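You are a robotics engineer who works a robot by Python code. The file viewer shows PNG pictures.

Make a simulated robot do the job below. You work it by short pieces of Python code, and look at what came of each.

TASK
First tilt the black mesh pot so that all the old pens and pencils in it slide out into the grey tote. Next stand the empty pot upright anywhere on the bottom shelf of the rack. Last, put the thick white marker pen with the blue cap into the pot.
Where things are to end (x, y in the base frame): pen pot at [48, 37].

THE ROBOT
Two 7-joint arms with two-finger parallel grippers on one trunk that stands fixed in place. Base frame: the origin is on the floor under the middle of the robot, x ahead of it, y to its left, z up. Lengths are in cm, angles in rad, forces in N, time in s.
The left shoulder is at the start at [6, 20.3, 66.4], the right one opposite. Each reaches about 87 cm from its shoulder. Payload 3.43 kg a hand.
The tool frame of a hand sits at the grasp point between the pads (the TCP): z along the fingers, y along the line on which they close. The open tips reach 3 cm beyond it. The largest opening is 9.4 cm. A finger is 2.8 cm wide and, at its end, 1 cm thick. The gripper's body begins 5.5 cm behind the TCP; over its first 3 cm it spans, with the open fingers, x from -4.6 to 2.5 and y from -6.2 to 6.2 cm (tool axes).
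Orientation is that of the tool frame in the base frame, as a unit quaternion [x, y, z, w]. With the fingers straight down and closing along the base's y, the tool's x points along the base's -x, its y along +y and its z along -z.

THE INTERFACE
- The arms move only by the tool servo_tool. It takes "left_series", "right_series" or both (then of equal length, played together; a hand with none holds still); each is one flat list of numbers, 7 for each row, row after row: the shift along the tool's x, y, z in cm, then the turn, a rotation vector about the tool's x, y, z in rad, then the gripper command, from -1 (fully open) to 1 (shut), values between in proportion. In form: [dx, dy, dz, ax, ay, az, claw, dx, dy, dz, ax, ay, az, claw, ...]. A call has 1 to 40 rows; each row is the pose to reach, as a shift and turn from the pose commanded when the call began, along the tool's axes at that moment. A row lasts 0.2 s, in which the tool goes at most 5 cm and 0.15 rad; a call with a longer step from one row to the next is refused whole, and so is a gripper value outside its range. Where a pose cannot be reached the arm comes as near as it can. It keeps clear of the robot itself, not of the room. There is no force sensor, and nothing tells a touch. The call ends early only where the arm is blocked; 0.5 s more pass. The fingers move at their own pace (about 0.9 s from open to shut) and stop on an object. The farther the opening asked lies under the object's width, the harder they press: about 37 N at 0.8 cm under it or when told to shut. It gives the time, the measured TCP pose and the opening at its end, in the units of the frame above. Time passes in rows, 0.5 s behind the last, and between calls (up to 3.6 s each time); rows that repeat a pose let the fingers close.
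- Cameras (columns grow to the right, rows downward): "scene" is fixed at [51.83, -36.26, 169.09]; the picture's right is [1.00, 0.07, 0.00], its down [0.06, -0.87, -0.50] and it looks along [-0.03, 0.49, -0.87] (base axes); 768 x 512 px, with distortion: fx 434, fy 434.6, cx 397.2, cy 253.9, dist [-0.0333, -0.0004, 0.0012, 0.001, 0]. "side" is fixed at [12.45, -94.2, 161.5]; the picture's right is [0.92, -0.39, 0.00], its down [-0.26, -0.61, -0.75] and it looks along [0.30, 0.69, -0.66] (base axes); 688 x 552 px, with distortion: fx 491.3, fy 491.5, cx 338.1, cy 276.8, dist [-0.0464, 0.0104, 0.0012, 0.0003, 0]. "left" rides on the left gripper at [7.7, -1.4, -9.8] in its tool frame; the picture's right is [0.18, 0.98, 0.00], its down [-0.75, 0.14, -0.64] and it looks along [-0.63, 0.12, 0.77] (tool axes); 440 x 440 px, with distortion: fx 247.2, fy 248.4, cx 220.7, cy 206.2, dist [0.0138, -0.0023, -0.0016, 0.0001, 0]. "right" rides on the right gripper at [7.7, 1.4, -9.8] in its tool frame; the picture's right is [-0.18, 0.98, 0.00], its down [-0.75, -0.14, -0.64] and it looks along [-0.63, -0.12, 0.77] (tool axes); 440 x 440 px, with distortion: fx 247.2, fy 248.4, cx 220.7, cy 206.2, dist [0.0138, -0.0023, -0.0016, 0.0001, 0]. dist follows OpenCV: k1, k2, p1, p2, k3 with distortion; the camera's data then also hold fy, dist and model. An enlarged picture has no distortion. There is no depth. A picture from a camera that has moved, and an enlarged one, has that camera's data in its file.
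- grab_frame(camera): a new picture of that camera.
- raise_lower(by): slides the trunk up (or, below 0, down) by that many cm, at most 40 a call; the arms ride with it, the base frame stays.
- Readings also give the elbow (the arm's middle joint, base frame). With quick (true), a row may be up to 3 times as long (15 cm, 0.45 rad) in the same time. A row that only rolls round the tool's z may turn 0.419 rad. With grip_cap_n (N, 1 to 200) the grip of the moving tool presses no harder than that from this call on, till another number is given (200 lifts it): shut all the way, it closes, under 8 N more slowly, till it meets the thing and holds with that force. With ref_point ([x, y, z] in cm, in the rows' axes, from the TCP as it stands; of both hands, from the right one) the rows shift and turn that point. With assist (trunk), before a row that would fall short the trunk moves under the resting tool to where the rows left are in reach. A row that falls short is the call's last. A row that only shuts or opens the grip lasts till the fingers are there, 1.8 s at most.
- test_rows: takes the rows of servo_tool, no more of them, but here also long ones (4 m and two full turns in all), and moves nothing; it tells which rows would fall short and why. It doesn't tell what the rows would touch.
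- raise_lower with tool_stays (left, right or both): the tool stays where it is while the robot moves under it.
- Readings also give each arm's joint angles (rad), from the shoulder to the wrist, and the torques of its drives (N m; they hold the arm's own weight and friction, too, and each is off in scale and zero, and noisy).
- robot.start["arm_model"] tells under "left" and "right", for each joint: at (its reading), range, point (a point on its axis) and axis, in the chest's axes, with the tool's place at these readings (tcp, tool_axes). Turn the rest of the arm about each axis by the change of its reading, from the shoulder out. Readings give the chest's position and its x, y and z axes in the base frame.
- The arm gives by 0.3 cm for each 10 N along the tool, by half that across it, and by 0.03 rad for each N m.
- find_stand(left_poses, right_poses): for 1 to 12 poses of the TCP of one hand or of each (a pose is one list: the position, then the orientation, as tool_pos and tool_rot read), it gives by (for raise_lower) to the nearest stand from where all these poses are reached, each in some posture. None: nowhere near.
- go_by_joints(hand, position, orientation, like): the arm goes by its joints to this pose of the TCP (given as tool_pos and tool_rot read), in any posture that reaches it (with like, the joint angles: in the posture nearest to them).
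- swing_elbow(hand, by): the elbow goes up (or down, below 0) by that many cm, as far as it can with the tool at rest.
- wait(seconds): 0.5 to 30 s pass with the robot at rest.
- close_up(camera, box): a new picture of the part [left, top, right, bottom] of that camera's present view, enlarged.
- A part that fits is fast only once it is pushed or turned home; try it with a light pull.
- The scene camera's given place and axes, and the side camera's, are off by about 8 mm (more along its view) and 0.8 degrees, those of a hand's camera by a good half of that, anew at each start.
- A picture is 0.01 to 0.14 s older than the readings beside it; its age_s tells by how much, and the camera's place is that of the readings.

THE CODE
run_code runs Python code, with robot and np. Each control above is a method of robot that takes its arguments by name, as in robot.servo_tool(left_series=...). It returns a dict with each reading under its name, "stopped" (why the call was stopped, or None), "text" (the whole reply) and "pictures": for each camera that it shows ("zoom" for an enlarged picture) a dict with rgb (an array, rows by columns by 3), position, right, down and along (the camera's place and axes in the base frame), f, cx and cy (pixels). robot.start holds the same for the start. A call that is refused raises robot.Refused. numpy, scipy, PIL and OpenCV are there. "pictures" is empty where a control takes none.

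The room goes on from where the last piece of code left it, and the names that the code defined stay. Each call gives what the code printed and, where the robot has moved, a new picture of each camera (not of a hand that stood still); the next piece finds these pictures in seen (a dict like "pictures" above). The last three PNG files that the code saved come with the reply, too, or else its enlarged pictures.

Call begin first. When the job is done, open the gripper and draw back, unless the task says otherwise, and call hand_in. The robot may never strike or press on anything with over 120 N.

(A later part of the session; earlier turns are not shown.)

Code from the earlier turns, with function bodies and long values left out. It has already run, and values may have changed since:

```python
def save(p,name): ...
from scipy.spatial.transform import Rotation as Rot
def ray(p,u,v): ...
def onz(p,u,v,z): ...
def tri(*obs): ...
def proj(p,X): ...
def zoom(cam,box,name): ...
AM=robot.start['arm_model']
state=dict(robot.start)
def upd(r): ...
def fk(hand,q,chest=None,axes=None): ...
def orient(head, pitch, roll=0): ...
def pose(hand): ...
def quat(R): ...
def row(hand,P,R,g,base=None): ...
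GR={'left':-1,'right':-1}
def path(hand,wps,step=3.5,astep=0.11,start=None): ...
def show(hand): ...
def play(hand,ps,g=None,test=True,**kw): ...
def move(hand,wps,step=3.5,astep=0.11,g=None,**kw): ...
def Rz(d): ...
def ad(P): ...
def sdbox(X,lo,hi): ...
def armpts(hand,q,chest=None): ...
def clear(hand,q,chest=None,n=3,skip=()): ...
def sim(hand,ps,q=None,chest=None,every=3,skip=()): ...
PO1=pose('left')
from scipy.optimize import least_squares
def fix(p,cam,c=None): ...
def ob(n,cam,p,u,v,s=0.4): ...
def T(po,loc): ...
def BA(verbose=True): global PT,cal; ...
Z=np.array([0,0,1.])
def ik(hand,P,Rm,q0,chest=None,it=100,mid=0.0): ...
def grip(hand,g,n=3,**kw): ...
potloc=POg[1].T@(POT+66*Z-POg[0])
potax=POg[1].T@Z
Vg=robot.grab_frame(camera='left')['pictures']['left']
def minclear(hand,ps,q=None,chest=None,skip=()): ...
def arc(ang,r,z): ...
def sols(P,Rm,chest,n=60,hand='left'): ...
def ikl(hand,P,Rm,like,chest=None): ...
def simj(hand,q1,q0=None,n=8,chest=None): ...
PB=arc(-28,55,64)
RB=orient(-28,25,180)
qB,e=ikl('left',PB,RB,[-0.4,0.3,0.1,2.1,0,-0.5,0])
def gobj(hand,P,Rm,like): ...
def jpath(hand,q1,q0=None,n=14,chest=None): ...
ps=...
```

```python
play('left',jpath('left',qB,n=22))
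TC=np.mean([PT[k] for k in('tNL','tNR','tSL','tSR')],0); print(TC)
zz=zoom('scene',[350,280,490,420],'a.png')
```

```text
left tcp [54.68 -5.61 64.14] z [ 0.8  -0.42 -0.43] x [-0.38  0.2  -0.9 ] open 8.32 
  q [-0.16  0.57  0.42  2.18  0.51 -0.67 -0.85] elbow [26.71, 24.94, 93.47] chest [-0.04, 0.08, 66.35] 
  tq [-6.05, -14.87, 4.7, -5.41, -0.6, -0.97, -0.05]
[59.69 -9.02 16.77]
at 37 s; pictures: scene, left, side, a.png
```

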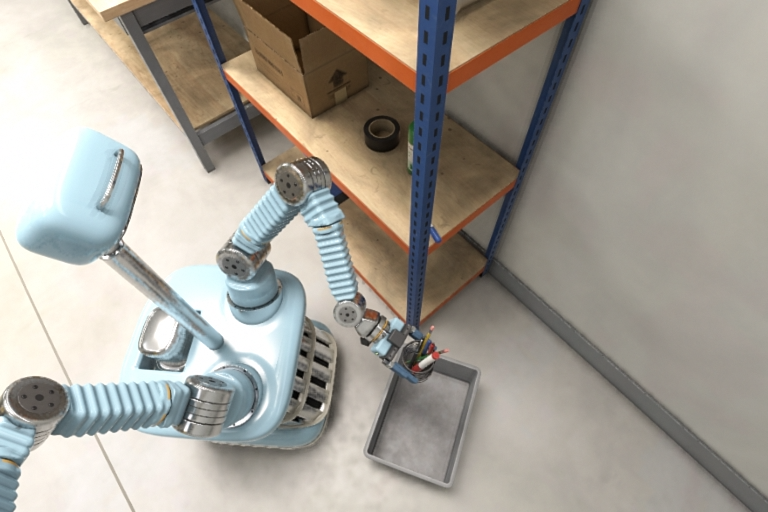

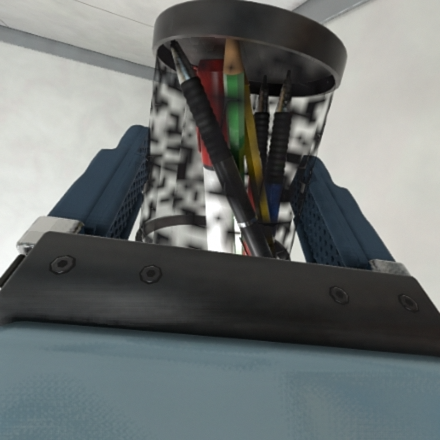

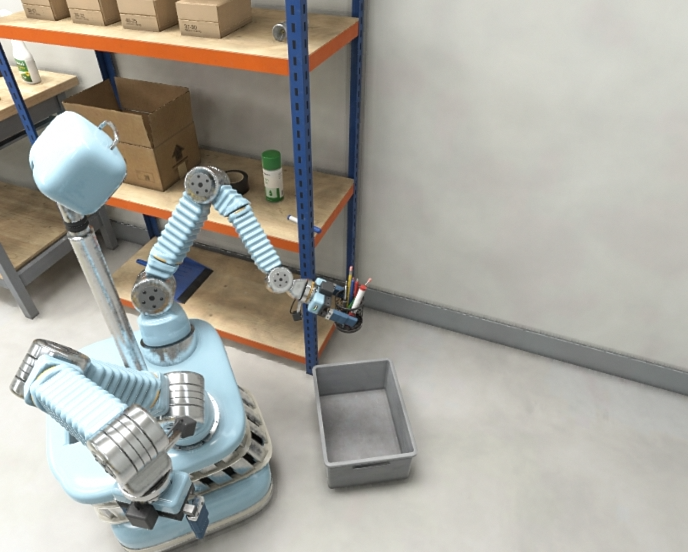

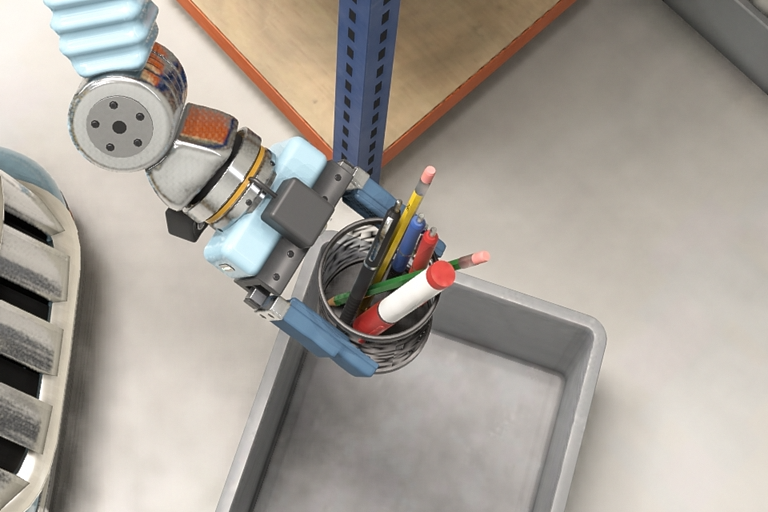

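```python
eL=np.array([0.274,0.962,0]);eS=np.array([0.962,-0.274,0]); TC0=np.array([TC[0],TC[1],0])
PP=TC0-7*eL+1.5*eS
ch=np.array(state['chest position'])+[0,0,-18]
p,R=pose('left'); st=(p+[0,0,-18],R)
q=state['left_joint angles']; print(clear('left',q,ch))
w1=[(PP+42*Z,orient(-45,25,180)),(PP+34*Z,orient(-46,25,180))]
ps=path('left',w1,start=st); q=sim('left',ps,q,ch,every=2)
w2=[(PP+31*Z,orient(-47,15,180-40)),(PP+24*Z,orient(-48,7,180-80)),(PP+23.5*Z,orient(-48,6,180-115)),(PP+24*Z,orient(-48,4,180-150)),(PP+33*Z,orient(-48,0,180-155))]
ps2=path('left',w2,start=ps[-1]); q=sim('left',ps2,q,ch,every=3)
for P,Rm in w2:
    a=Rm@potax; print('tilt',np.degrees(np.arccos(a[2])).round(),'az',np.degrees(np.arctan2(a[1],a[0])).round())
```

```text
[(11.1, 'mid', 'elbow'), (16.6, 'postF', 'elbow'), (26.6, 'tape', 'elbow')]
0 [55.81 -8.25 45.11] [-0.16  0.66  0.43  2.1   0.44 -0.62 -0.87] e0.00 el [29. 24. 74.] [(9.5, 'mid', 'elbow'), (14.3, 'postF', 'elbow')]
2 [ 58.08 -13.53  43.03] [-0.16  0.82  0.45  1.92  0.31 -0.5  -0.9 ] e0.00 el [33. 22. 70.] [(7.5, 'mid', 'elbow'), (10.9, 'postF', 'elbow')]
4 [ 59.22 -16.16  39.33] [-0.13  0.96  0.48  1.81  0.19 -0.47 -0.91] e0.00 el [35. 21. 66.] [(6.1, 'mid', 'elbow'), (8.4, 'postF', 'elbow')]
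6 [ 59.22 -16.16  34.  ] [-0.07  1.09  0.5   1.79  0.07 -0.53 -0.91] e0.00 el [38. 21. 62.] [(4.6, 'mid', 'elbow'), (6.5, 'postF', 'elbow')]
0 [ 59.22 -16.16  33.57] [-0.01  1.13  0.56  1.8   0.04 -0.55 -0.85] e0.00 el [38. 22. 60.] [(3.9, 'mid', 'elbow'), (5.8, 'postF', 'elbow')]
3 [ 59.22 -16.16  32.29] [ 0.13  1.27  0.7   1.79 -0.05 -0.6  -0.69] e0.00 el [39. 25. 55.] [(4.1, 'mid', 'elbow'), (5.0, 'postF', 'elbow')]
6 [ 59.22 -16.16  31.  ] [ 0.26  1.42  0.83  1.79 -0.14 -0.65 -0.54] e0.00 el [40. 27. 49.] [(4.7, 'postF', 'elbow'), (5.9, 'mid', 'elbow')]
9 [ 59.22 -16.16  28.  ] [ 0.38  1.62  0.93  1.74 -0.27 -0.6  -0.38] e0.00 el [39. 28. 42.] [(5.6, 'postF', 'elbow'), (11.9, 'mid', 'elbow')]
12 [ 59.22 -16.16  25.  ] [ 0.49  1.82  1.02  1.68 -0.42 -0.52 -0.2 ] e0.00 el [36. 29. 34.] [(7.7, 'postF', 'elbow'), (18.3, 'bot', 'elbow')]
15 [ 59.22 -16.16  23.83] [ 0.55  1.94  1.09  1.65 -0.45 -0.46 -0.02] e0.00 el [34. 28. 31.] [(9.4, 'postF', 'elbow'), (15.9, 'bot', 'elbow')]
18 [ 59.22 -16.16  23.58] [ 0.59  2.01  1.14  1.64 -0.41 -0.43  0.17] e0.00 el [33. 28. 29.] [(10.3, 'postF', 'fore'), (15.0, 'bot', 'elbow')]
21 [ 59.22 -16.16  23.67] [ 0.61  2.05  1.17  1.63 -0.4  -0.4   0.4 ] e0.00 el [32. 28. 28.] [(10.9, 'postF', 'fore'), (14.6, 'bot', 'elbow')]
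24 [ 59.22 -16.16  23.92] [ 0.61  2.05  1.17  1.63 -0.45 -0.4   0.76] e0.00 el [32. 28. 28.] [(10.9, 'postF', 'fore'), (14.6, 'bot', 'elbow')]
27 [ 59.22 -16.16  30.  ] [ 0.6   2.03  1.26  1.73 -0.28 -0.44  0.74] e0.00 el [33. 28. 28.] [(10.5, 'postF', 'fore'), (14.9, 'bot', 'elbow')]
28 [ 59.22 -16.16  33.  ] [ 0.59  2.01  1.31  1.77 -0.21 -0.47  0.71] e0.00 el [33. 28. 29.] [(10.2, 'postF', 'fore'), (15.2, 'bot', 'elbow')]
tilt 38.0 az 64.0
tilt 78.0 az 66.0
tilt 109.0 az 71.0
tilt 139.0 az 88.0
tilt 145.0 az 89.0
at 37 s; pictures: none, as the robot has not moved
```

```python
PP=TC0+7*eL+2*eS; print(PP)
q=state['left_joint angles']
w1=[(PP+42*Z,orient(0,25,180)),(PP+34*Z,orient(10,25,180))]
ps=path('left',w1,start=st); q=sim('left',ps,q,ch,every=2)
w2=[(PP+31*Z,orient(12,15,180+40)),(PP+24*Z,orient(14,7,180+80)),(PP+23.5*Z,orient(16,6,180+115)),(PP+24*Z,orient(18,4,180+150)),(PP+33*Z,orient(18,0,180+155))]
ps2=path('left',w2,start=ps[-1]); q=sim('left',ps2,q,ch,every=3)
for P,Rm in w2:
    a=Rm@potax; print('tilt',np.degrees(np.arccos(a[2])).round(),'az',np.degrees(np.arctan2(a[1],a[0])).round())
```

```text
[63.53 -2.83  0.  ]
0 [56.45 -5.05 45.31] [-0.2   0.63  0.39  2.13  0.58 -0.74 -0.87] e0.00 el [28. 24. 75.] [(10.7, 'mid', 'elbow'), (15.2, 'postF', 'elbow')]
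2 [59.99 -3.94 43.66] [-0.26  0.73  0.33  2.01  0.73 -0.86 -0.89] e0.00 el [30. 21. 73.] [(10.3, 'mid', 'elbow'), (13.3, 'postF', 'elbow')]
4 [63.53 -2.83 42.  ] [-0.3   0.84  0.29  1.86  0.87 -0.97 -0.92] e0.00 el [32. 18. 71.] [(10.1, 'mid', 'elbow'), (11.8, 'postF', 'elbow')]
6 [63.53 -2.83 36.67] [-0.32  0.99  0.26  1.8   0.88 -1.1  -0.82] e0.00 el [35. 16. 67.] [(10.1, 'mid', 'elbow'), (10.6, 'postF', 'elbow')]
7 [63.53 -2.83 34.  ] [-0.33  1.06  0.25  1.76  0.89 -1.15 -0.78] e0.00 el [36. 14. 65.] [(10.4, 'mid', 'elbow'), (10.4, 'postF', 'elbow')]
0 [63.53 -2.83 33.57] [-0.36  1.08  0.21  1.75  0.89 -1.17 -0.85] e0.00 el [36. 14. 65.] [(10.9, 'postF', 'elbow'), (11.0, 'mid', 'elbow')]
3 [63.53 -2.83 32.29] [-0.43  1.13  0.12  1.74  0.86 -1.22 -1.04] e0.00 el [35. 11. 64.] [(12.4, 'postF', 'elbow'), (12.8, 'mid', 'elbow')]
6 [63.53 -2.83 31.  ] [-0.49  1.19  0.02  1.72  0.83 -1.25 -1.23] e0.00 el [35.  9. 63.] [(14.1, 'postF', 'elbow'), (14.6, 'mid', 'elbow')]
9 [63.53 -2.83 28.  ] [-0.55  1.3  -0.07  1.66  0.85 -1.29 -1.43] e0.00 el [35.  6. 60.] [(16.2, 'postF', 'elbow'), (16.8, 'mid', 'elbow')]
12 [63.53 -2.83 25.  ] [-0.6   1.42 -0.15  1.59  0.87 -1.31 -1.64] e0.00 el [35.  3. 57.] [(18.3, 'postF', 'elbow'), (18.5, 'floor', 'fing')]
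15 [63.53 -2.83 23.83] [-0.65  1.48 -0.22  1.55  0.92 -1.3  -1.89] e0.00 el [34.  1. 55.] [(17.1, 'floor', 'fing'), (17.9, 'postF', 'cam')]
18 [63.53 -2.83 23.58] [-0.7   1.51 -0.29  1.53  0.98 -1.26 -2.17] e0.00 el [33. -0. 55.] [(17.2, 'floor', 'fing'), (18.0, 'postF', 'cam')]
21 [63.53 -2.83 23.67] [-0.76  1.53 -0.35  1.51  1.06 -1.22 -2.45] e0.00 el [32. -2. 54.] [(18.0, 'floor', 'fing'), (18.8, 'postF', 'cam')]
24 [63.53 -2.83 23.92] [-0.83  1.57 -0.44  1.5   1.14 -1.17 -2.73] e0.00 el [30. -4. 54.] [(19.4, 'floor', 'body'), (20.2, 'postF', 'cam')]
27 [63.53 -2.83 30.  ] [-0.95  1.49 -0.54  1.59  1.2  -1.12 -2.88] e0.00 el [28. -5. 57.] [(20.4, 'postF', 'fing'), (24.8, 'floor', 'wrist')]
28 [63.53 -2.83 33.  ] [-0.99  1.44 -0.59  1.63  1.21 -1.1  -2.92] e0.00 el [26. -5. 59.] [(20.4, 'postF', 'fing'), (27.3, 'floor', 'wrist')]
tilt 39.0 az -99.0
tilt 78.0 az -100.0
tilt 110.0 az -103.0
tilt 139.0 az -119.0
tilt 146.0 az -120.0
at 37 s; pictures: none, as the robot has not moved
```

```python
r=upd(robot.raise_lower(by=-18)); print(r['stopped']); show('left')
PP=TC0+7.5*eL+1.5*eS
w1=[(PP+42*Z,orient(0,25,180)),(PP+34*Z,orient(10,25,180))]
ok=move('left',w1,step=2.2,astep=0.08)
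if ok: move('left',[(PP+31*Z,orient(12,15,180+40)),(PP+24*Z,orient(14,7,180+78))],step=1.5,astep=0.07)
print(clear('left',state['left_joint angles']))
za=zoom('scene',[340,310,520,500],'a.png'); zb=zoom('side',[270,310,450,500],'b.png')
```

```text
None
left tcp [54.64 -5.49 46.23] z [ 0.8  -0.42 -0.43] x [-0.38  0.2  -0.9 ] open 8.32 
  q [-0.15  0.58  0.44  2.18  0.51 -0.68 -0.87] elbow [27.05, 24.86, 75.08] chest [0.03, 0.02, 48.39] 
  tq [-5.27, -14.16, 4.8, -5.27, -0.77, -1.05, 0.0]
left tcp [63.19 -2.14 34.23] z [ 0.9   0.16 -0.41] x [-0.41 -0.07 -0.91] open 8.32 
  q [-0.31  1.04  0.26  1.8   0.87 -1.18 -0.77] elbow [35.66, 15.17, 65.52] chest [0.05, -0.0, 48.37] 
  tq [-6.72, -20.03, 4.36, -4.44, -1.0, -0.97, -0.03]
left tcp [63.21 -2.43 23.8 ] z [ 0.96  0.24 -0.13] x [-0.26  0.94 -0.21] open 8.32 
  q [-0.59  1.44 -0.16  1.59  0.85 -1.34 -1.68] elbow [34.68, 2.96, 55.73] chest [0.11, -0.06, 48.29] 
  tq [-6.84, -21.55, 0.5, -3.9, -0.41, -1.43, -0.06]
[(17.4, 'floor', 'fing'), (17.9, 'postF', 'cam'), (19.3, 'mid', 'elbow')]
at 47 s; pictures: scene, right, left, side, a.png, b.png
```

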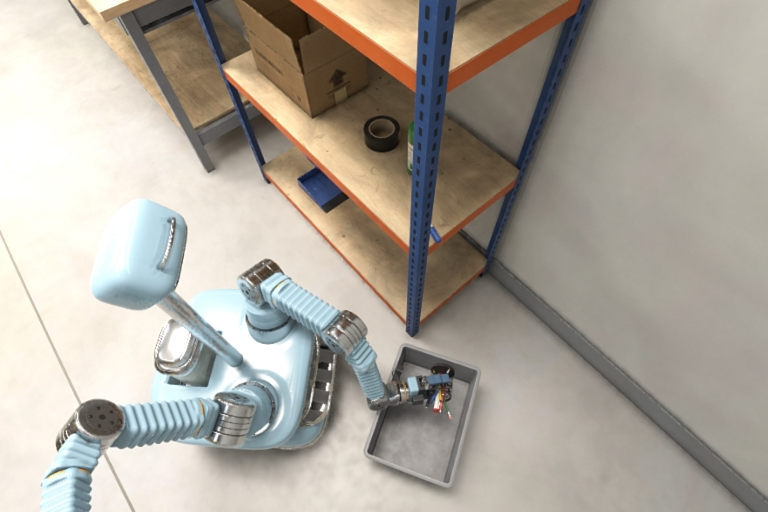

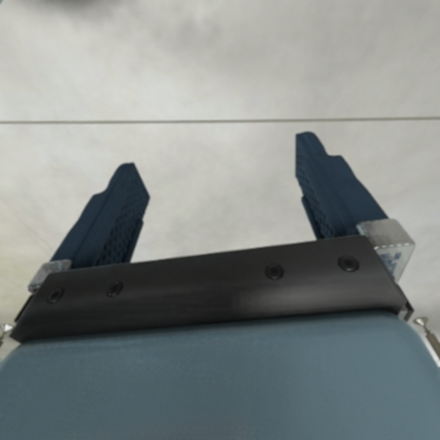

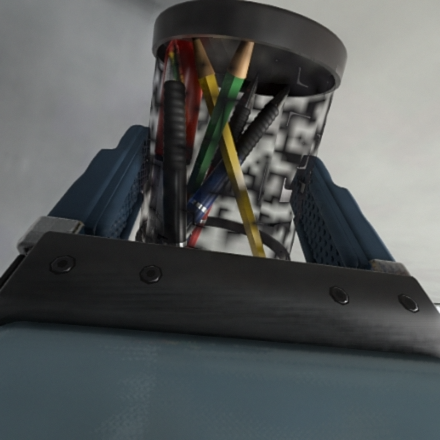

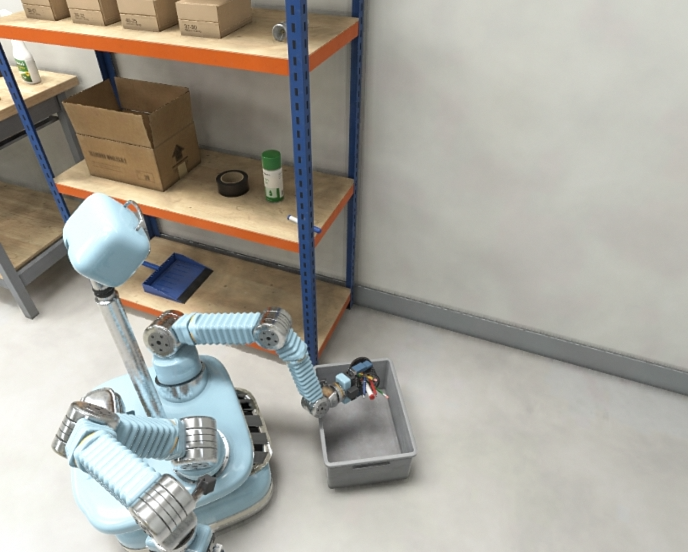

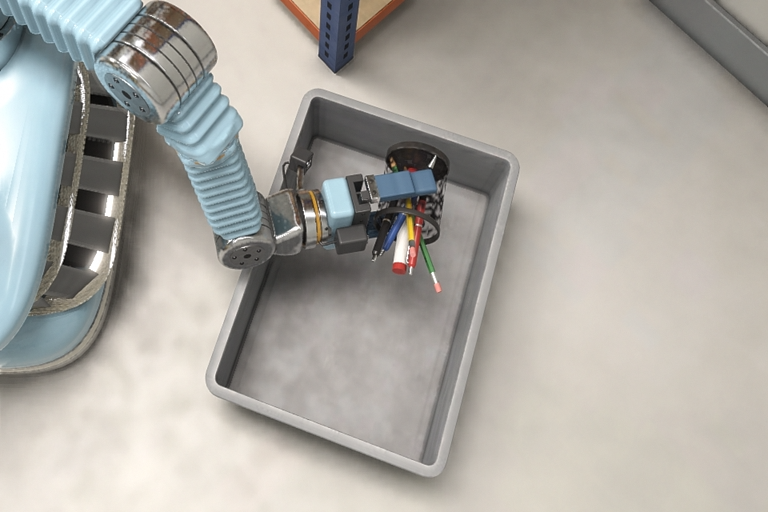

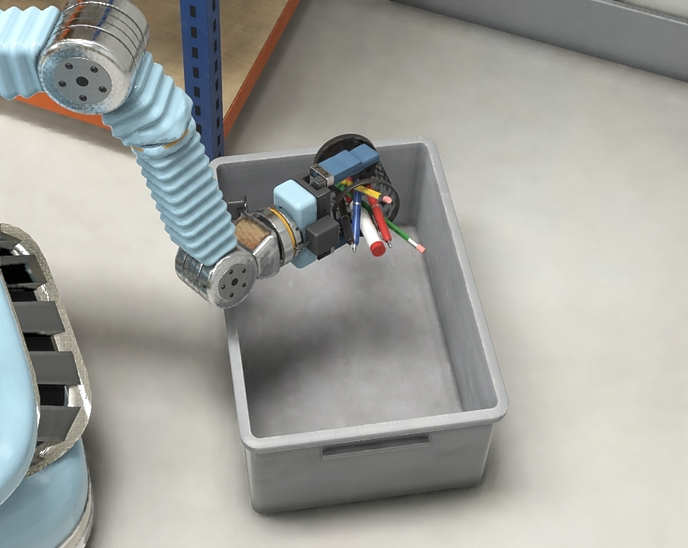

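```python
PP=TC0+7.5*eL+1.0*eS
move('left',[(PP+22*Z,orient(16,11,180+95)),(PP+22*Z,orient(18,10,180+135))],step=1.0,astep=0.04)
upd(robot.wait(seconds=1))
za=zoom('scene',[350,330,500,500],'a.png'); zb=zoom('side',[280,330,440,500],'b.png')
```

```text
left tcp [62.64 -1.89 21.89] z [ 0.94  0.3  -0.18] x [-0.1   0.72  0.69] open 8.32 
  q [-0.72  1.5  -0.3   1.56  1.05 -1.21 -2.6 ] elbow [32.68, -0.57, 54.92] chest [0.12, -0.06, 48.28] 
  tq [-6.42, -21.23, -1.21, -4.13, -0.3, -1.43, -0.06]
at 54 s; pictures: scene, left, side, a.png, b.png
```

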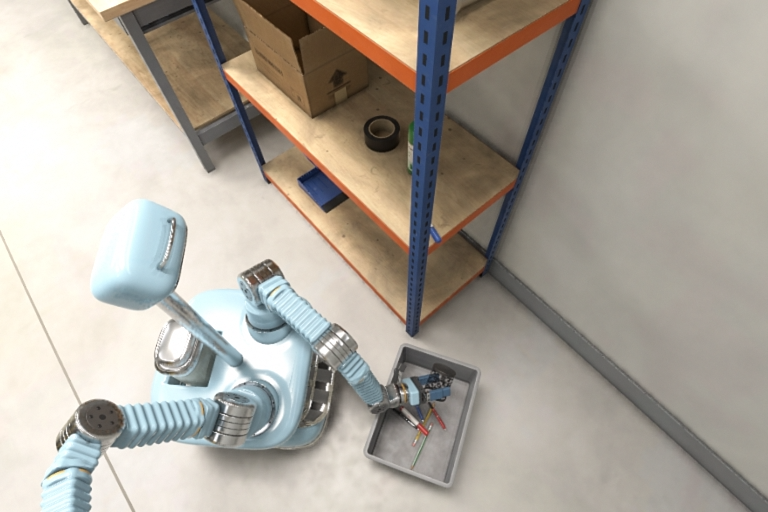

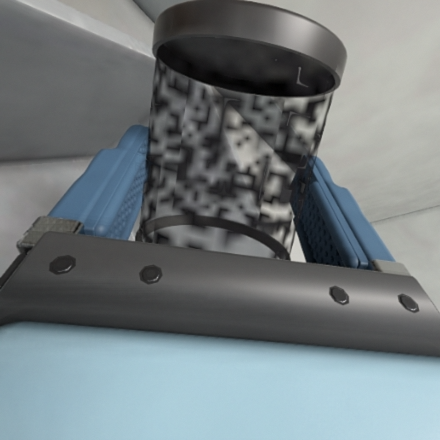

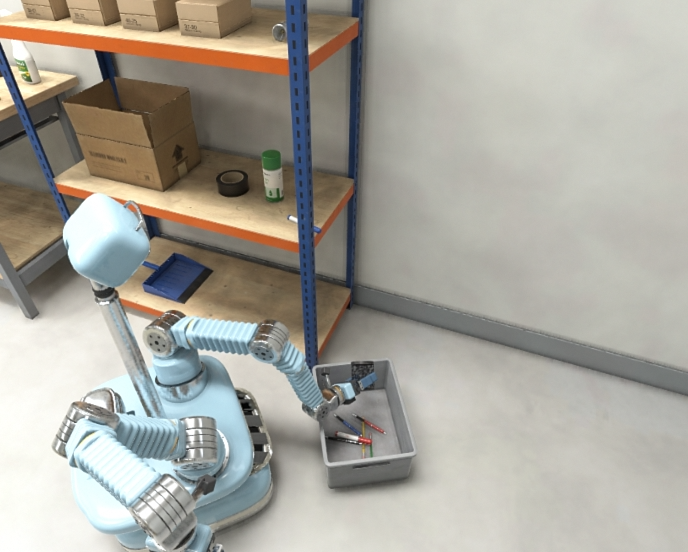

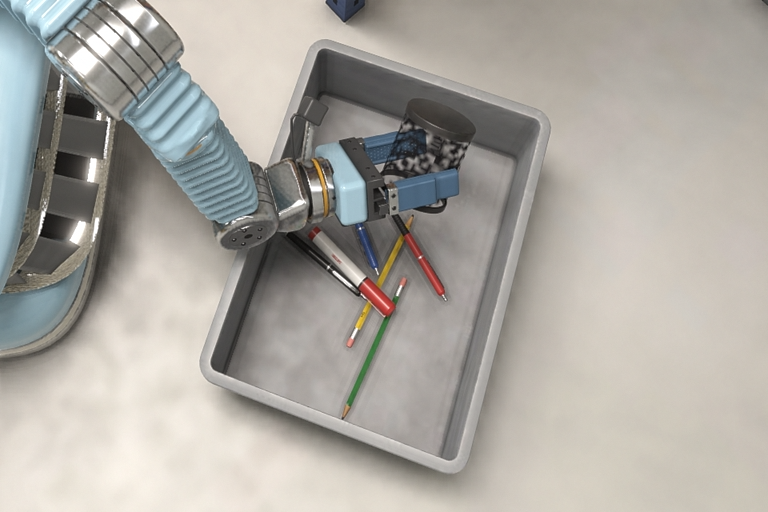

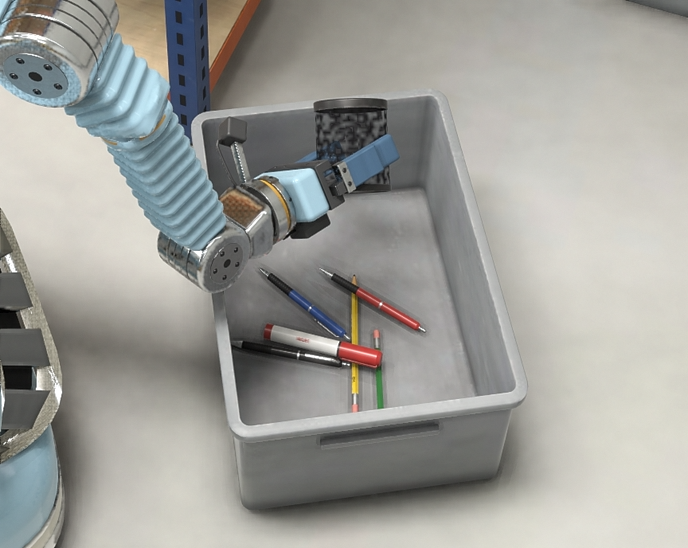

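```python
move('left',[(PP+30*Z,orient(18,10,180+130)),(PP+35*Z,orient(14,18,180+60)),(PP+35*Z,orient(15,25,180))],step=2,astep=0.1)
za=zoom('scene',[340,300,500,490],'a.png'); zb=zoom('scene',[300,200,500,345],'b.png'); zc=zoom('side',[190,240,370,380],'c.png')
w3=[([50,7,33],orient(35,25,180)),([42.5,19,28],orient(50,25,180)),([42.5,30,24],orient(47,25,180)),([47.3,36.3,21],orient(45,25,180))]
ps=path('left',w3,step=2.5); q=sim('left',ps,every=2)
```

```text
left tcp [62.62 -2.22 35.18] z [ 0.88  0.24 -0.42] x [-0.41 -0.1  -0.91] open 8.32 
  q [-0.42  1.03  0.18  1.77  1.02 -1.18 -0.76] elbow [34.32, 12.65, 66.76] chest [0.12, -0.04, 48.29] 
  tq [-6.64, -19.66, 3.34, -4.58, -0.88, -1.06, 0.0]
0 [60.82 -0.9  34.87] [-0.42  1.02  0.18  1.83  1.05 -1.23 -0.71] e0.00 el [34. 13. 67.] [(12.4, 'postF', 'elbow'), (12.5, 'mid', 'elbow')]
2 [57.21  1.73 34.25] [-0.43  0.99  0.18  1.95  1.11 -1.33 -0.6 ] e0.00 el [34. 13. 68.] [(12.7, 'mid', 'elbow'), (12.7, 'postF', 'elbow')]
4 [53.61  4.37 33.62] [-0.44  0.97  0.18  2.05  1.19 -1.41 -0.49] e0.00 el [33. 13. 68.] [(10.9, 'postF', 'fing'), (12.9, 'mid', 'elbow')]
6 [50.  7. 33.] [-0.44  0.96  0.18  2.15  1.26 -1.48 -0.37] e0.00 el [33. 13. 69.] [(9.9, 'postF', 'fing'), (13.0, 'mid', 'elbow')]
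8 [47.86 10.43 31.57] [-0.42  0.97  0.16  2.23  1.28 -1.5  -0.27] e0.00 el [34. 14. 68.] [(9.0, 'postF', 'fing'), (12.2, 'mid', 'elbow')]
10 [45.71 13.86 30.14] [-0.38  0.98  0.13  2.3   1.29 -1.52 -0.16] e0.00 el [34. 15. 68.] [(8.5, 'postF', 'fing'), (11.2, 'mid', 'elbow')]
12 [43.57 17.29 28.71] [-0.34  1.    0.1   2.36  1.29 -1.54 -0.05] e0.00 el [35. 15. 67.] [(7.5, 'postF', 'fing'), (10.0, 'mid', 'elbow')]
14 [42.5 21.2 27.2] [-0.28  1.01  0.03  2.41  1.21 -1.53  0.03] e0.00 el [36. 17. 66.] [(5.3, 'postF', 'fing'), (8.3, 'mid', 'elbow')]
16 [42.5 25.6 25.6] [-0.2   1.02 -0.06  2.46  1.03 -1.52  0.08] e0.00 el [37. 20. 64.] [(2.5, 'postF', 'fing'), (6.0, 'mid', 'elbow')]
18 [42.5 30.  24. ] [-0.11  1.03 -0.17  2.47  0.85 -1.51  0.13] e0.00 el [37. 22. 63.] [(3.2, 'postF', 'fing'), (3.8, 'mid', 'elbow')]
20 [44.9  33.15 22.5 ] [-0.04  1.03 -0.24  2.39  0.72 -1.45  0.09] e0.00 el [37. 25. 62.] [(2.2, 'mid', 'elbow'), (3.6, 'postF', 'fing')]
22 [47.3 36.3 21. ] [ 0.03  1.04 -0.29  2.29  0.61 -1.38  0.06] e0.00 el [37. 27. 61.] [(0.9, 'mid', 'elbow'), (4.1, 'postF', 'fing')]
at 60 s; pictures: scene, left, side, a.png, b.png, c.png
```

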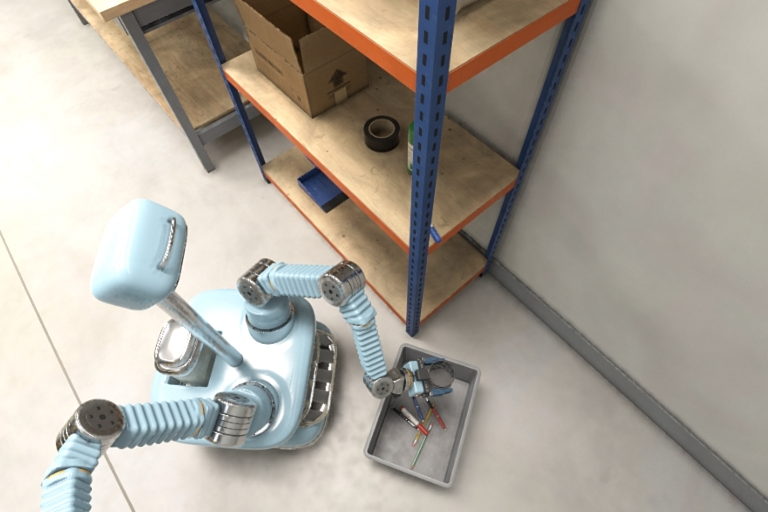

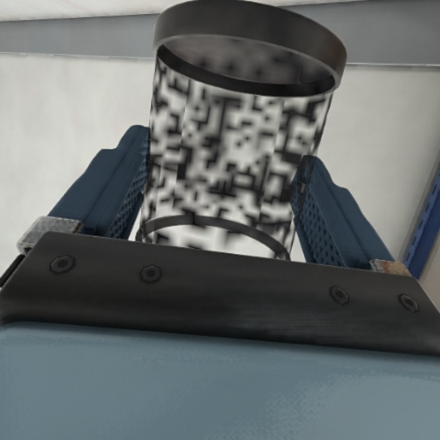

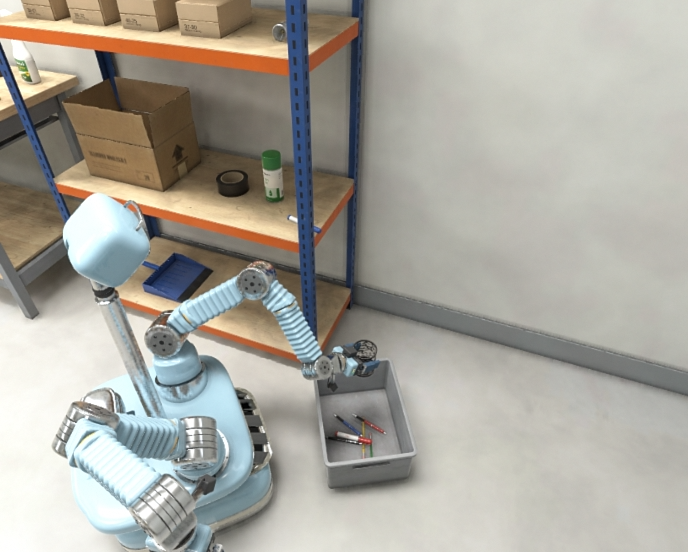

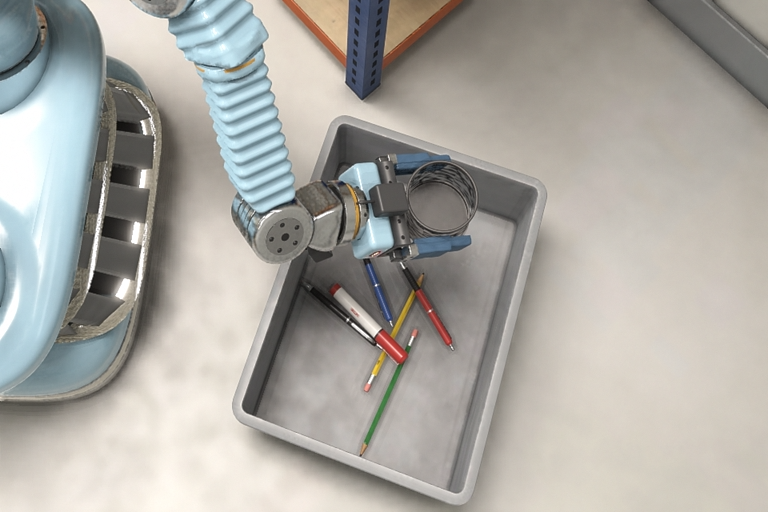

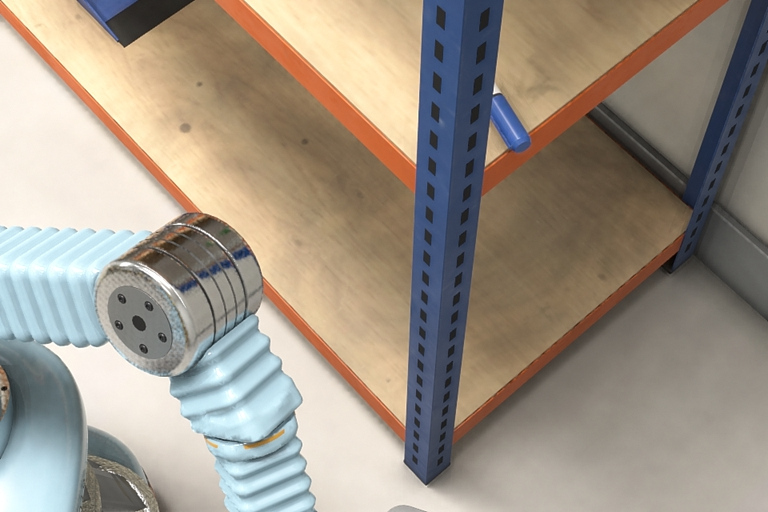

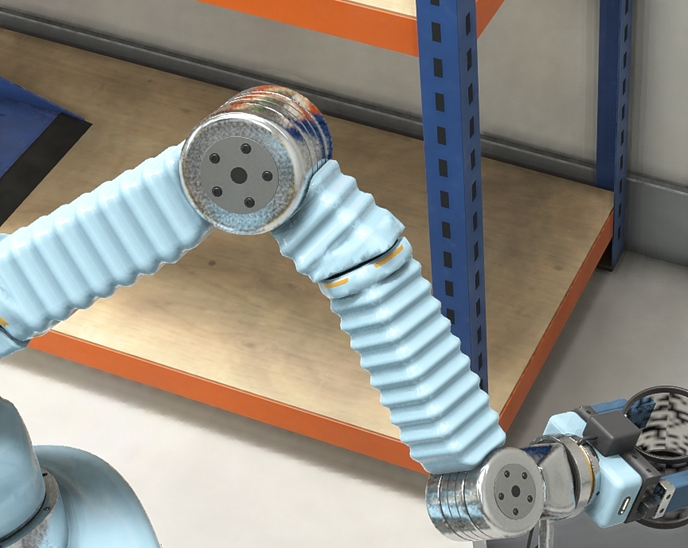

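```python
PO3=pose('left')
print('knot',tri((fix(zb,'scene'),305,141),(fix(zc,'side'),212,262)))
ob('knot1','scene',zb,305,141);ob('knot1','side',zc,212,262)
zk1,zk2,zk3=za,zb,zc
move('left',[([52,5,33],orient(32,25,180))],step=2.5)
r=upd(robot.swing_elbow(hand='left',by=4)); print(r['stopped']); show('left')
w3=[([42,18,27],orient(48,25,180)),([41.5,29,22],orient(46,25,180)),([47.3,36.3,19],orient(45,25,180)),([47.3,36.3,16],orient(45,25,180))]
ps=path('left',w3,step=2.5); q=sim('left',ps,every=2)
```

```text
knot (array([37.47, 62.05,  8.98]), [0.11, 0.11])
left tcp [51.99  4.76 32.75] z [ 0.77  0.49 -0.42] x [-0.36 -0.23 -0.91] open 8.32 
  q [-0.44  0.99  0.2   2.07  1.23 -1.47 -0.44] elbow [33.66, 12.88, 67.9] chest [0.12, -0.04, 48.29] 
  tq [-5.96, -17.44, 3.22, -2.93, -0.5, -1.23, 0.01]
None
left tcp [51.98  4.81 32.75] z [ 0.77  0.48 -0.42] x [-0.36 -0.23 -0.91] open 8.32 
  q [-0.72  0.98 -0.11  2.07  1.34 -1.22 -0.37] elbow [29.11, 7.07, 70.22] chest [0.05, -0.02, 48.38] 
  tq [-5.17, -16.7, 1.02, -3.73, -0.41, -1.33, -0.07]
0 [50.73  6.46 32.03] [-0.71  0.99 -0.12  2.11  1.34 -1.24 -0.31] e0.00 el [30.  7. 70.] [(10.0, 'postF', 'fing'), (19.8, 'mid', 'elbow')]
2 [48.24  9.76 30.59] [-0.69  1.   -0.14  2.2   1.35 -1.26 -0.19] e0.00 el [30.  7. 70.] [(9.1, 'postF', 'fing'), (19.2, 'mid', 'elbow')]
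4 [45.74 13.05 29.16] [-0.67  1.02 -0.15  2.28  1.35 -1.28 -0.08] e0.00 el [31.  7. 69.] [(8.9, 'postF', 'fing'), (18.5, 'mid', 'elbow')]
6 [43.25 16.35 27.72] [-0.64  1.05 -0.17  2.35  1.35 -1.29  0.04] e0.00 el [32.  8. 68.] [(8.6, 'postF', 'fing'), (17.6, 'mid', 'elbow')]
8 [41.9 20.2 26. ] [-0.58  1.09 -0.22  2.41  1.26 -1.3   0.16] e0.00 el [33.  9. 66.] [(6.6, 'postF', 'fing'), (16.0, 'mid', 'elbow')]
10 [41.7 24.6 24. ] [-0.5   1.14 -0.31  2.45  1.08 -1.31  0.28] e0.00 el [35. 10. 64.] [(3.8, 'postF', 'fing'), (13.4, 'mid', 'elbow')]
12 [41.5 29.  22. ] [-0.4   1.2  -0.41  2.46  0.9  -1.33  0.37] e0.00 el [37. 12. 61.] [(3.6, 'postF', 'fing'), (10.7, 'mid', 'elbow')]
14 [44.4  32.65 20.5 ] [-0.31  1.21 -0.49  2.36  0.77 -1.28  0.35] e0.00 el [38. 15. 60.] [(3.6, 'postF', 'fing'), (8.1, 'mid', 'elbow')]
16 [47.3 36.3 19. ] [-0.23  1.22 -0.55  2.25  0.66 -1.22  0.32] e0.00 el [39. 18. 59.] [(4.1, 'postF', 'fing'), (6.0, 'mid', 'elbow')]
18 [47.3 36.3 16. ] [-0.19  1.31 -0.53  2.18  0.67 -1.24  0.34] e0.00 el [40. 18. 56.] [(4.1, 'postF', 'fing'), (4.9, 'bot', 'fing')]
at 63 s; pictures: scene, left, side
```

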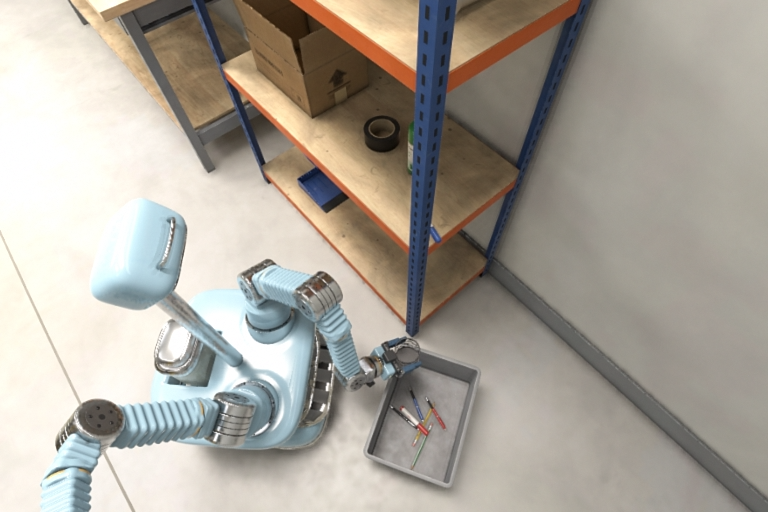

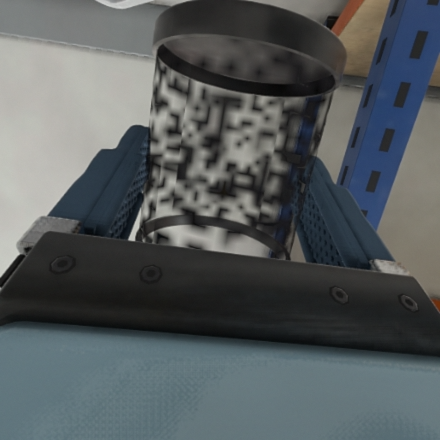

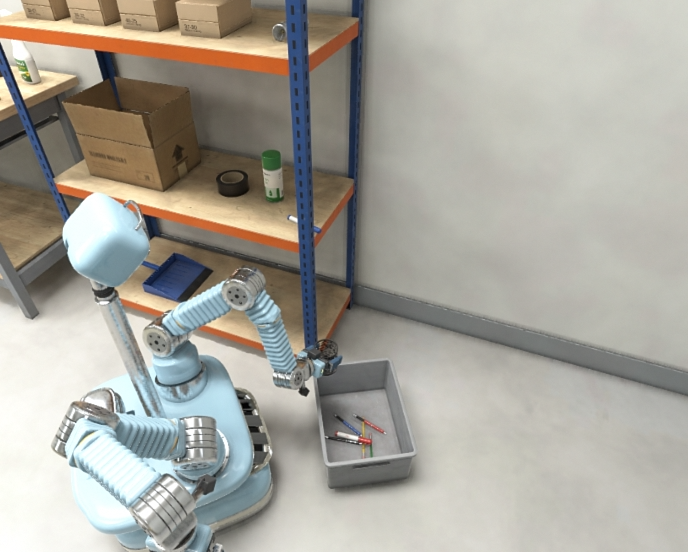

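```python
w3=[([42,18,27],orient(48,25,180)),([41.5,29,23],orient(46,25,180))]
ok=move('left',w3,step=2.2); print(clear('left',state['left_joint angles']))
Rp=orient(45,25,180)
PL=np.array([48,37,9.0])-Rp@potloc; print('place tcp',PL, Rp@potax)
ps=path('left',[(PL+4*Z,Rp)],step=1.8); mc=minclear('left',ps); print(mc)
if ok and mc[0]>2.5: play('left',ps)
za=zoom('scene',[340,240,440,340],'a.png'); zb=zoom('side',[240,270,340,370],'b.png')
```

```text
left tcp [41.82 29.12 22.85] z [ 0.63  0.65 -0.42] x [-0.3  -0.3  -0.91] open 8.32 
  q [-0.4   1.16 -0.41  2.47  0.9  -1.33  0.34] elbow [36.84, 13.19, 62.26] chest [0.05, 0.0, 48.37] 
  tq [-5.31, -13.52, -1.24, 0.41, 0.45, -1.19, -0.06]
[(3.4, 'postF', 'fing'), (10.5, 'mid', 'elbow'), (12.0, 'bot', 'fing')]
place tcp [47.27 36.42 16.08] [ 0.01 -0.    1.  ]
(3.2, 'postF', 'fing')
left tcp [47.36 36.61 19.98] z [ 0.64  0.64 -0.42] x [-0.3  -0.3  -0.91] open 8.32 
  q [-0.23  1.18 -0.56  2.28  0.64 -1.22  0.31] elbow [38.46, 18.65, 60.05] chest [0.06, 0.01, 48.37] 
  tq [-6.5, -15.54, -1.91, -0.26, 0.39, -1.36, 0.0]
at 68 s; pictures: scene, left, side, a.png, b.png
```

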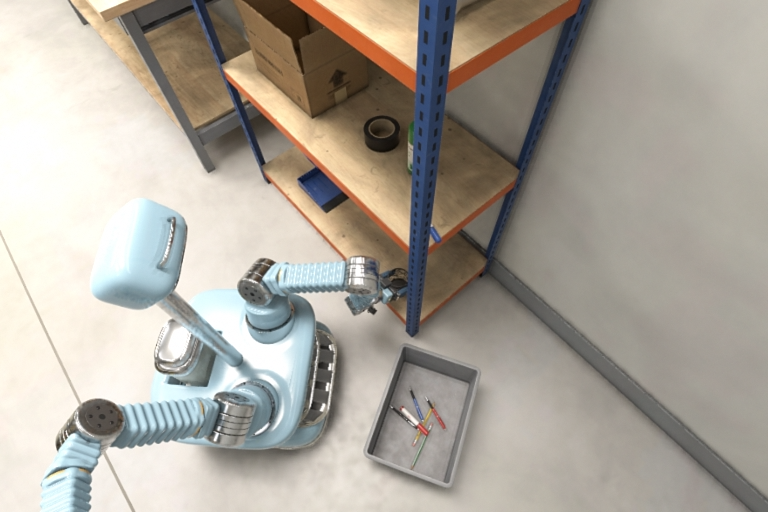

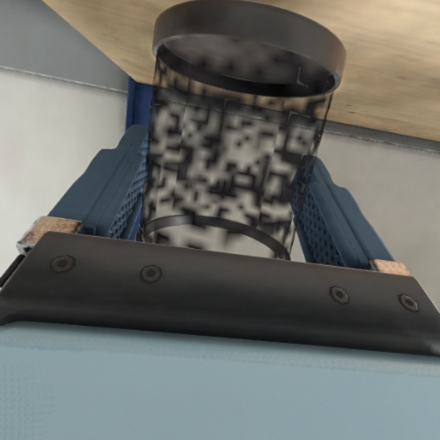

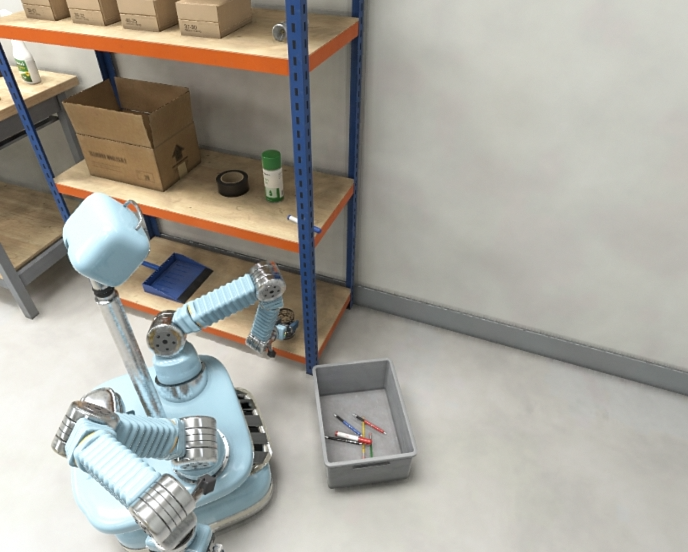

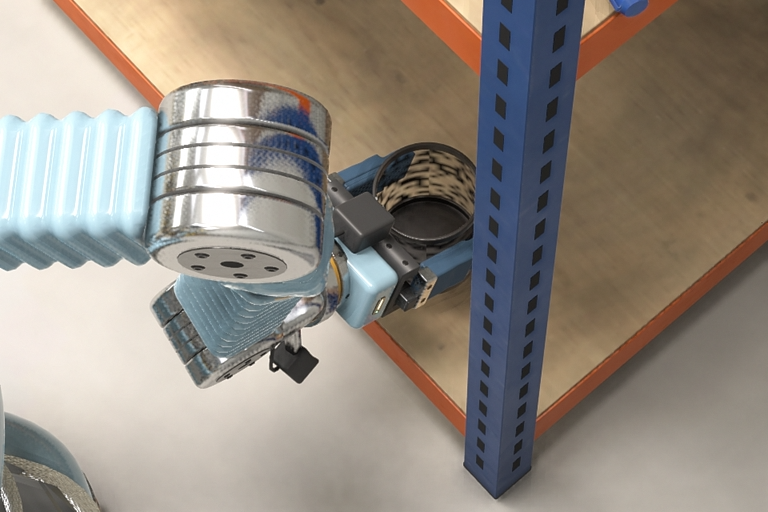

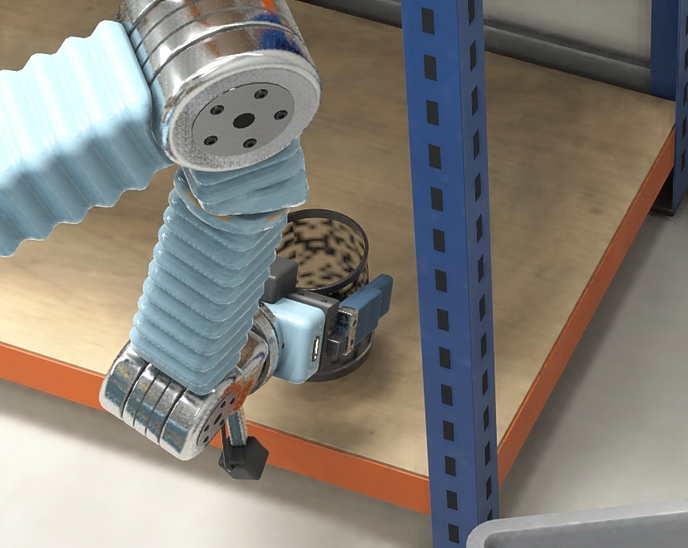

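```python
PO4=pose('left'); V4=dict(seen)
camloc=PO1[1].T@(PT['cam1']-PO1[0])
for nm,loc in [('cam',camloc),('rim',potloc+9.8*potax),('tip',(-1.3,-5.1,2.9))]:
    X=T(PO4,loc); print(nm,X,proj(fix(za,'scene'),X),proj(fix(zb,'side'),X))
print(tri((fix(za,'scene'),296,362),(fix(zb,'side'),245,458)))
h4=zoom('left',[30,0,190,160],'a.png')
print(proj(fix(h4,'left'),PT['bsb']), proj(fix(Vg,'left'),PT['msb']))
zb4,za4=zb,za
```

```text
cam [38.81 25.58 17.15] [[293.25 362.1 ]] [[246.68 456.63]]
rim [48.14 37.17 22.7 ] [[428.82 194.14]] [[315.01 251.22]]
tip [53.21 35.23 19.95] [[495.11 237.48]] [[392.51 275.47]]
(array([38.87, 25.93, 16.53]), [0.12, 0.12])
[[320.36 213.48]] [[192.56  82.83]]
at 68 s; pictures: a.png
```

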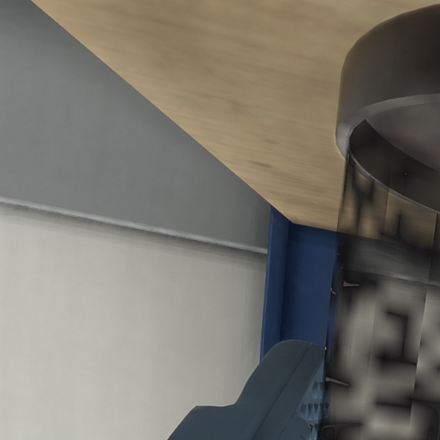

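```python
L=fix(h4,'left'); o,d=ray(L,291,222)
t=np.linalg.norm(np.array([85,54.5])-o[:2])/np.linalg.norm(d[:2]); print('corner',o+d*t)
for z in(8.5,9,9.5): print(z,ad(onz(L,33,0,z)),ad(onz(L,150,100,z)),ad(onz(L,291,222,z)))
move('left',[(PL+0.9*Z,Rp)],step=0.8)
g1=robot.grab_frame(camera='left')['pictures']['left']; save(g1,'a.png')
zb=zoom('side',[255,295,325,365],'b.png')
```

```text
corner [85.68 53.36  9.68]
8.5 [-2.44 19.22  8.5 ] [-2.52 27.34  8.5 ] [-2.95 51.79  8.5 ]
9 [-1.56 17.73  9.  ] [-1.64 25.39  9.  ] [-2.04 48.46  9.  ]
9.5 [-0.68 16.24  9.5 ] [-0.76 23.45  9.5 ] [-1.14 45.13  9.5 ]
left tcp [47.06 36.18 16.96] z [ 0.64  0.64 -0.42] x [-0.3  -0.3  -0.91] open 8.32 
  q [-0.2   1.27 -0.53  2.22  0.66 -1.25  0.34] elbow [39.05, 18.42, 56.68] chest [0.06, 0.02, 48.37] 
  tq [-6.15, -15.64, -2.01, -0.14, 0.3, -1.32, 0.01]
at 69 s; pictures: scene, left, side, a.png, b.png
```

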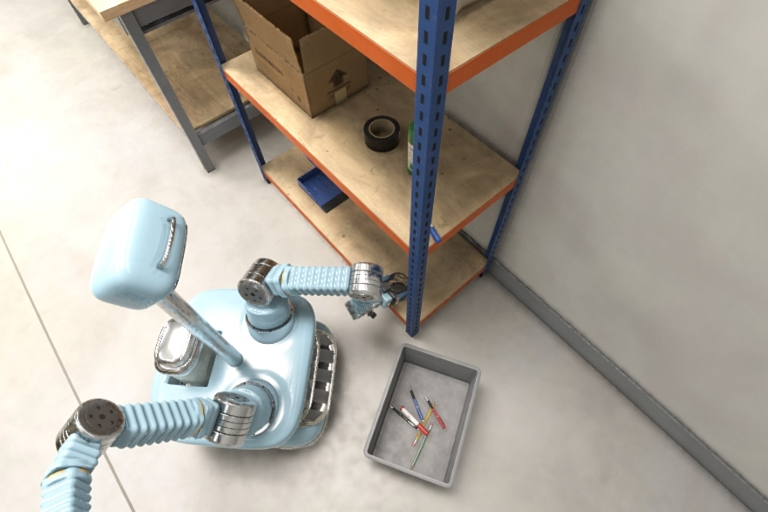

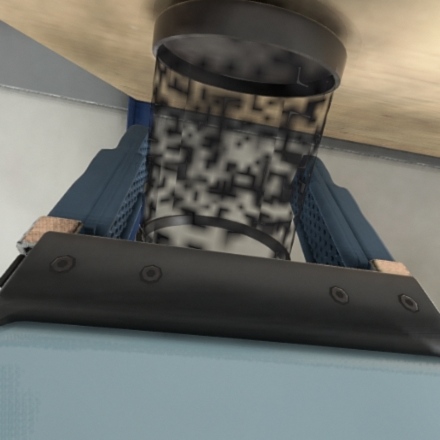

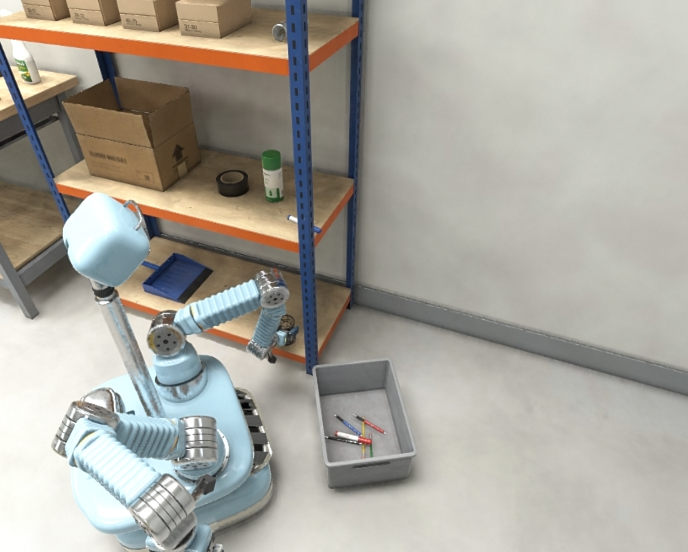

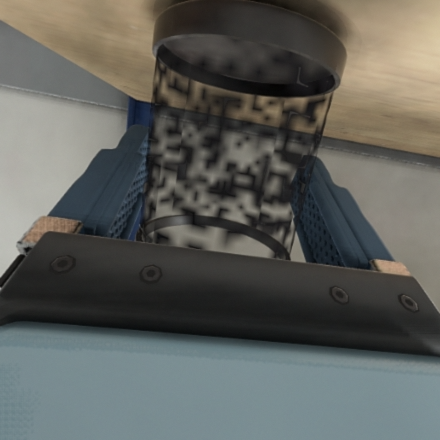

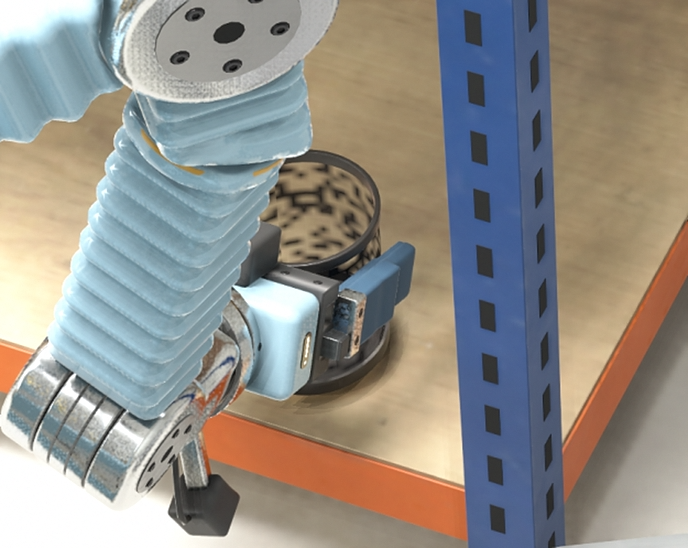

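```python
def nudge(hand,dw,n=1):
    p,R=pose(hand); d=R.T@np.array(dw,float)
    r=upd(robot.servo_tool(**{hand+'_series':[float(x) for x in np.r_[d,0,0,0,GR[hand]]]*n}))
    print(r['stopped'],np.array(r[hand+'_tool_pos']),r[hand+'_joint torques'],r[hand+'_opening']); return r
r=nudge('left',[0.2,0.2,0]); t0=np.array(r['left_joint torques'])
for i in range(6):
    r=nudge('left',[0,0,-0.2]); t=np.array(r['left_joint torques'])
    if t[5]-t0[5]>0.4: break
zb=zoom('side',[255,295,325,365],'b.png')
```

```text
None [47.34 36.31 17.22] [-6.13, -15.93, -2.22, -0.25, 0.3, -1.17, -0.06] 8.32
None [47.39 36.4  17.05] [-5.81, -15.11, -2.29, -0.48, 0.28, -1.18, 0.01] 8.32
None [47.23 36.31 16.79] [-6.74, -15.29, -2.0, -0.26, 0.42, -1.34, -0.03] 8.32
None [47.36 36.34 16.71] [-6.74, -15.28, -1.96, -0.48, 0.44, -1.27, -0.06] 8.32
None [47.13 36.55 16.51] [-6.08, -15.37, -2.28, -0.37, 0.29, -1.19, -0.03] 8.32
None [47.24 36.43 16.49] [-5.48, -12.68, -0.21, -0.18, -0.24, -0.06, -0.05] 8.32
at 73 s; pictures: scene, left, side, b.png
```

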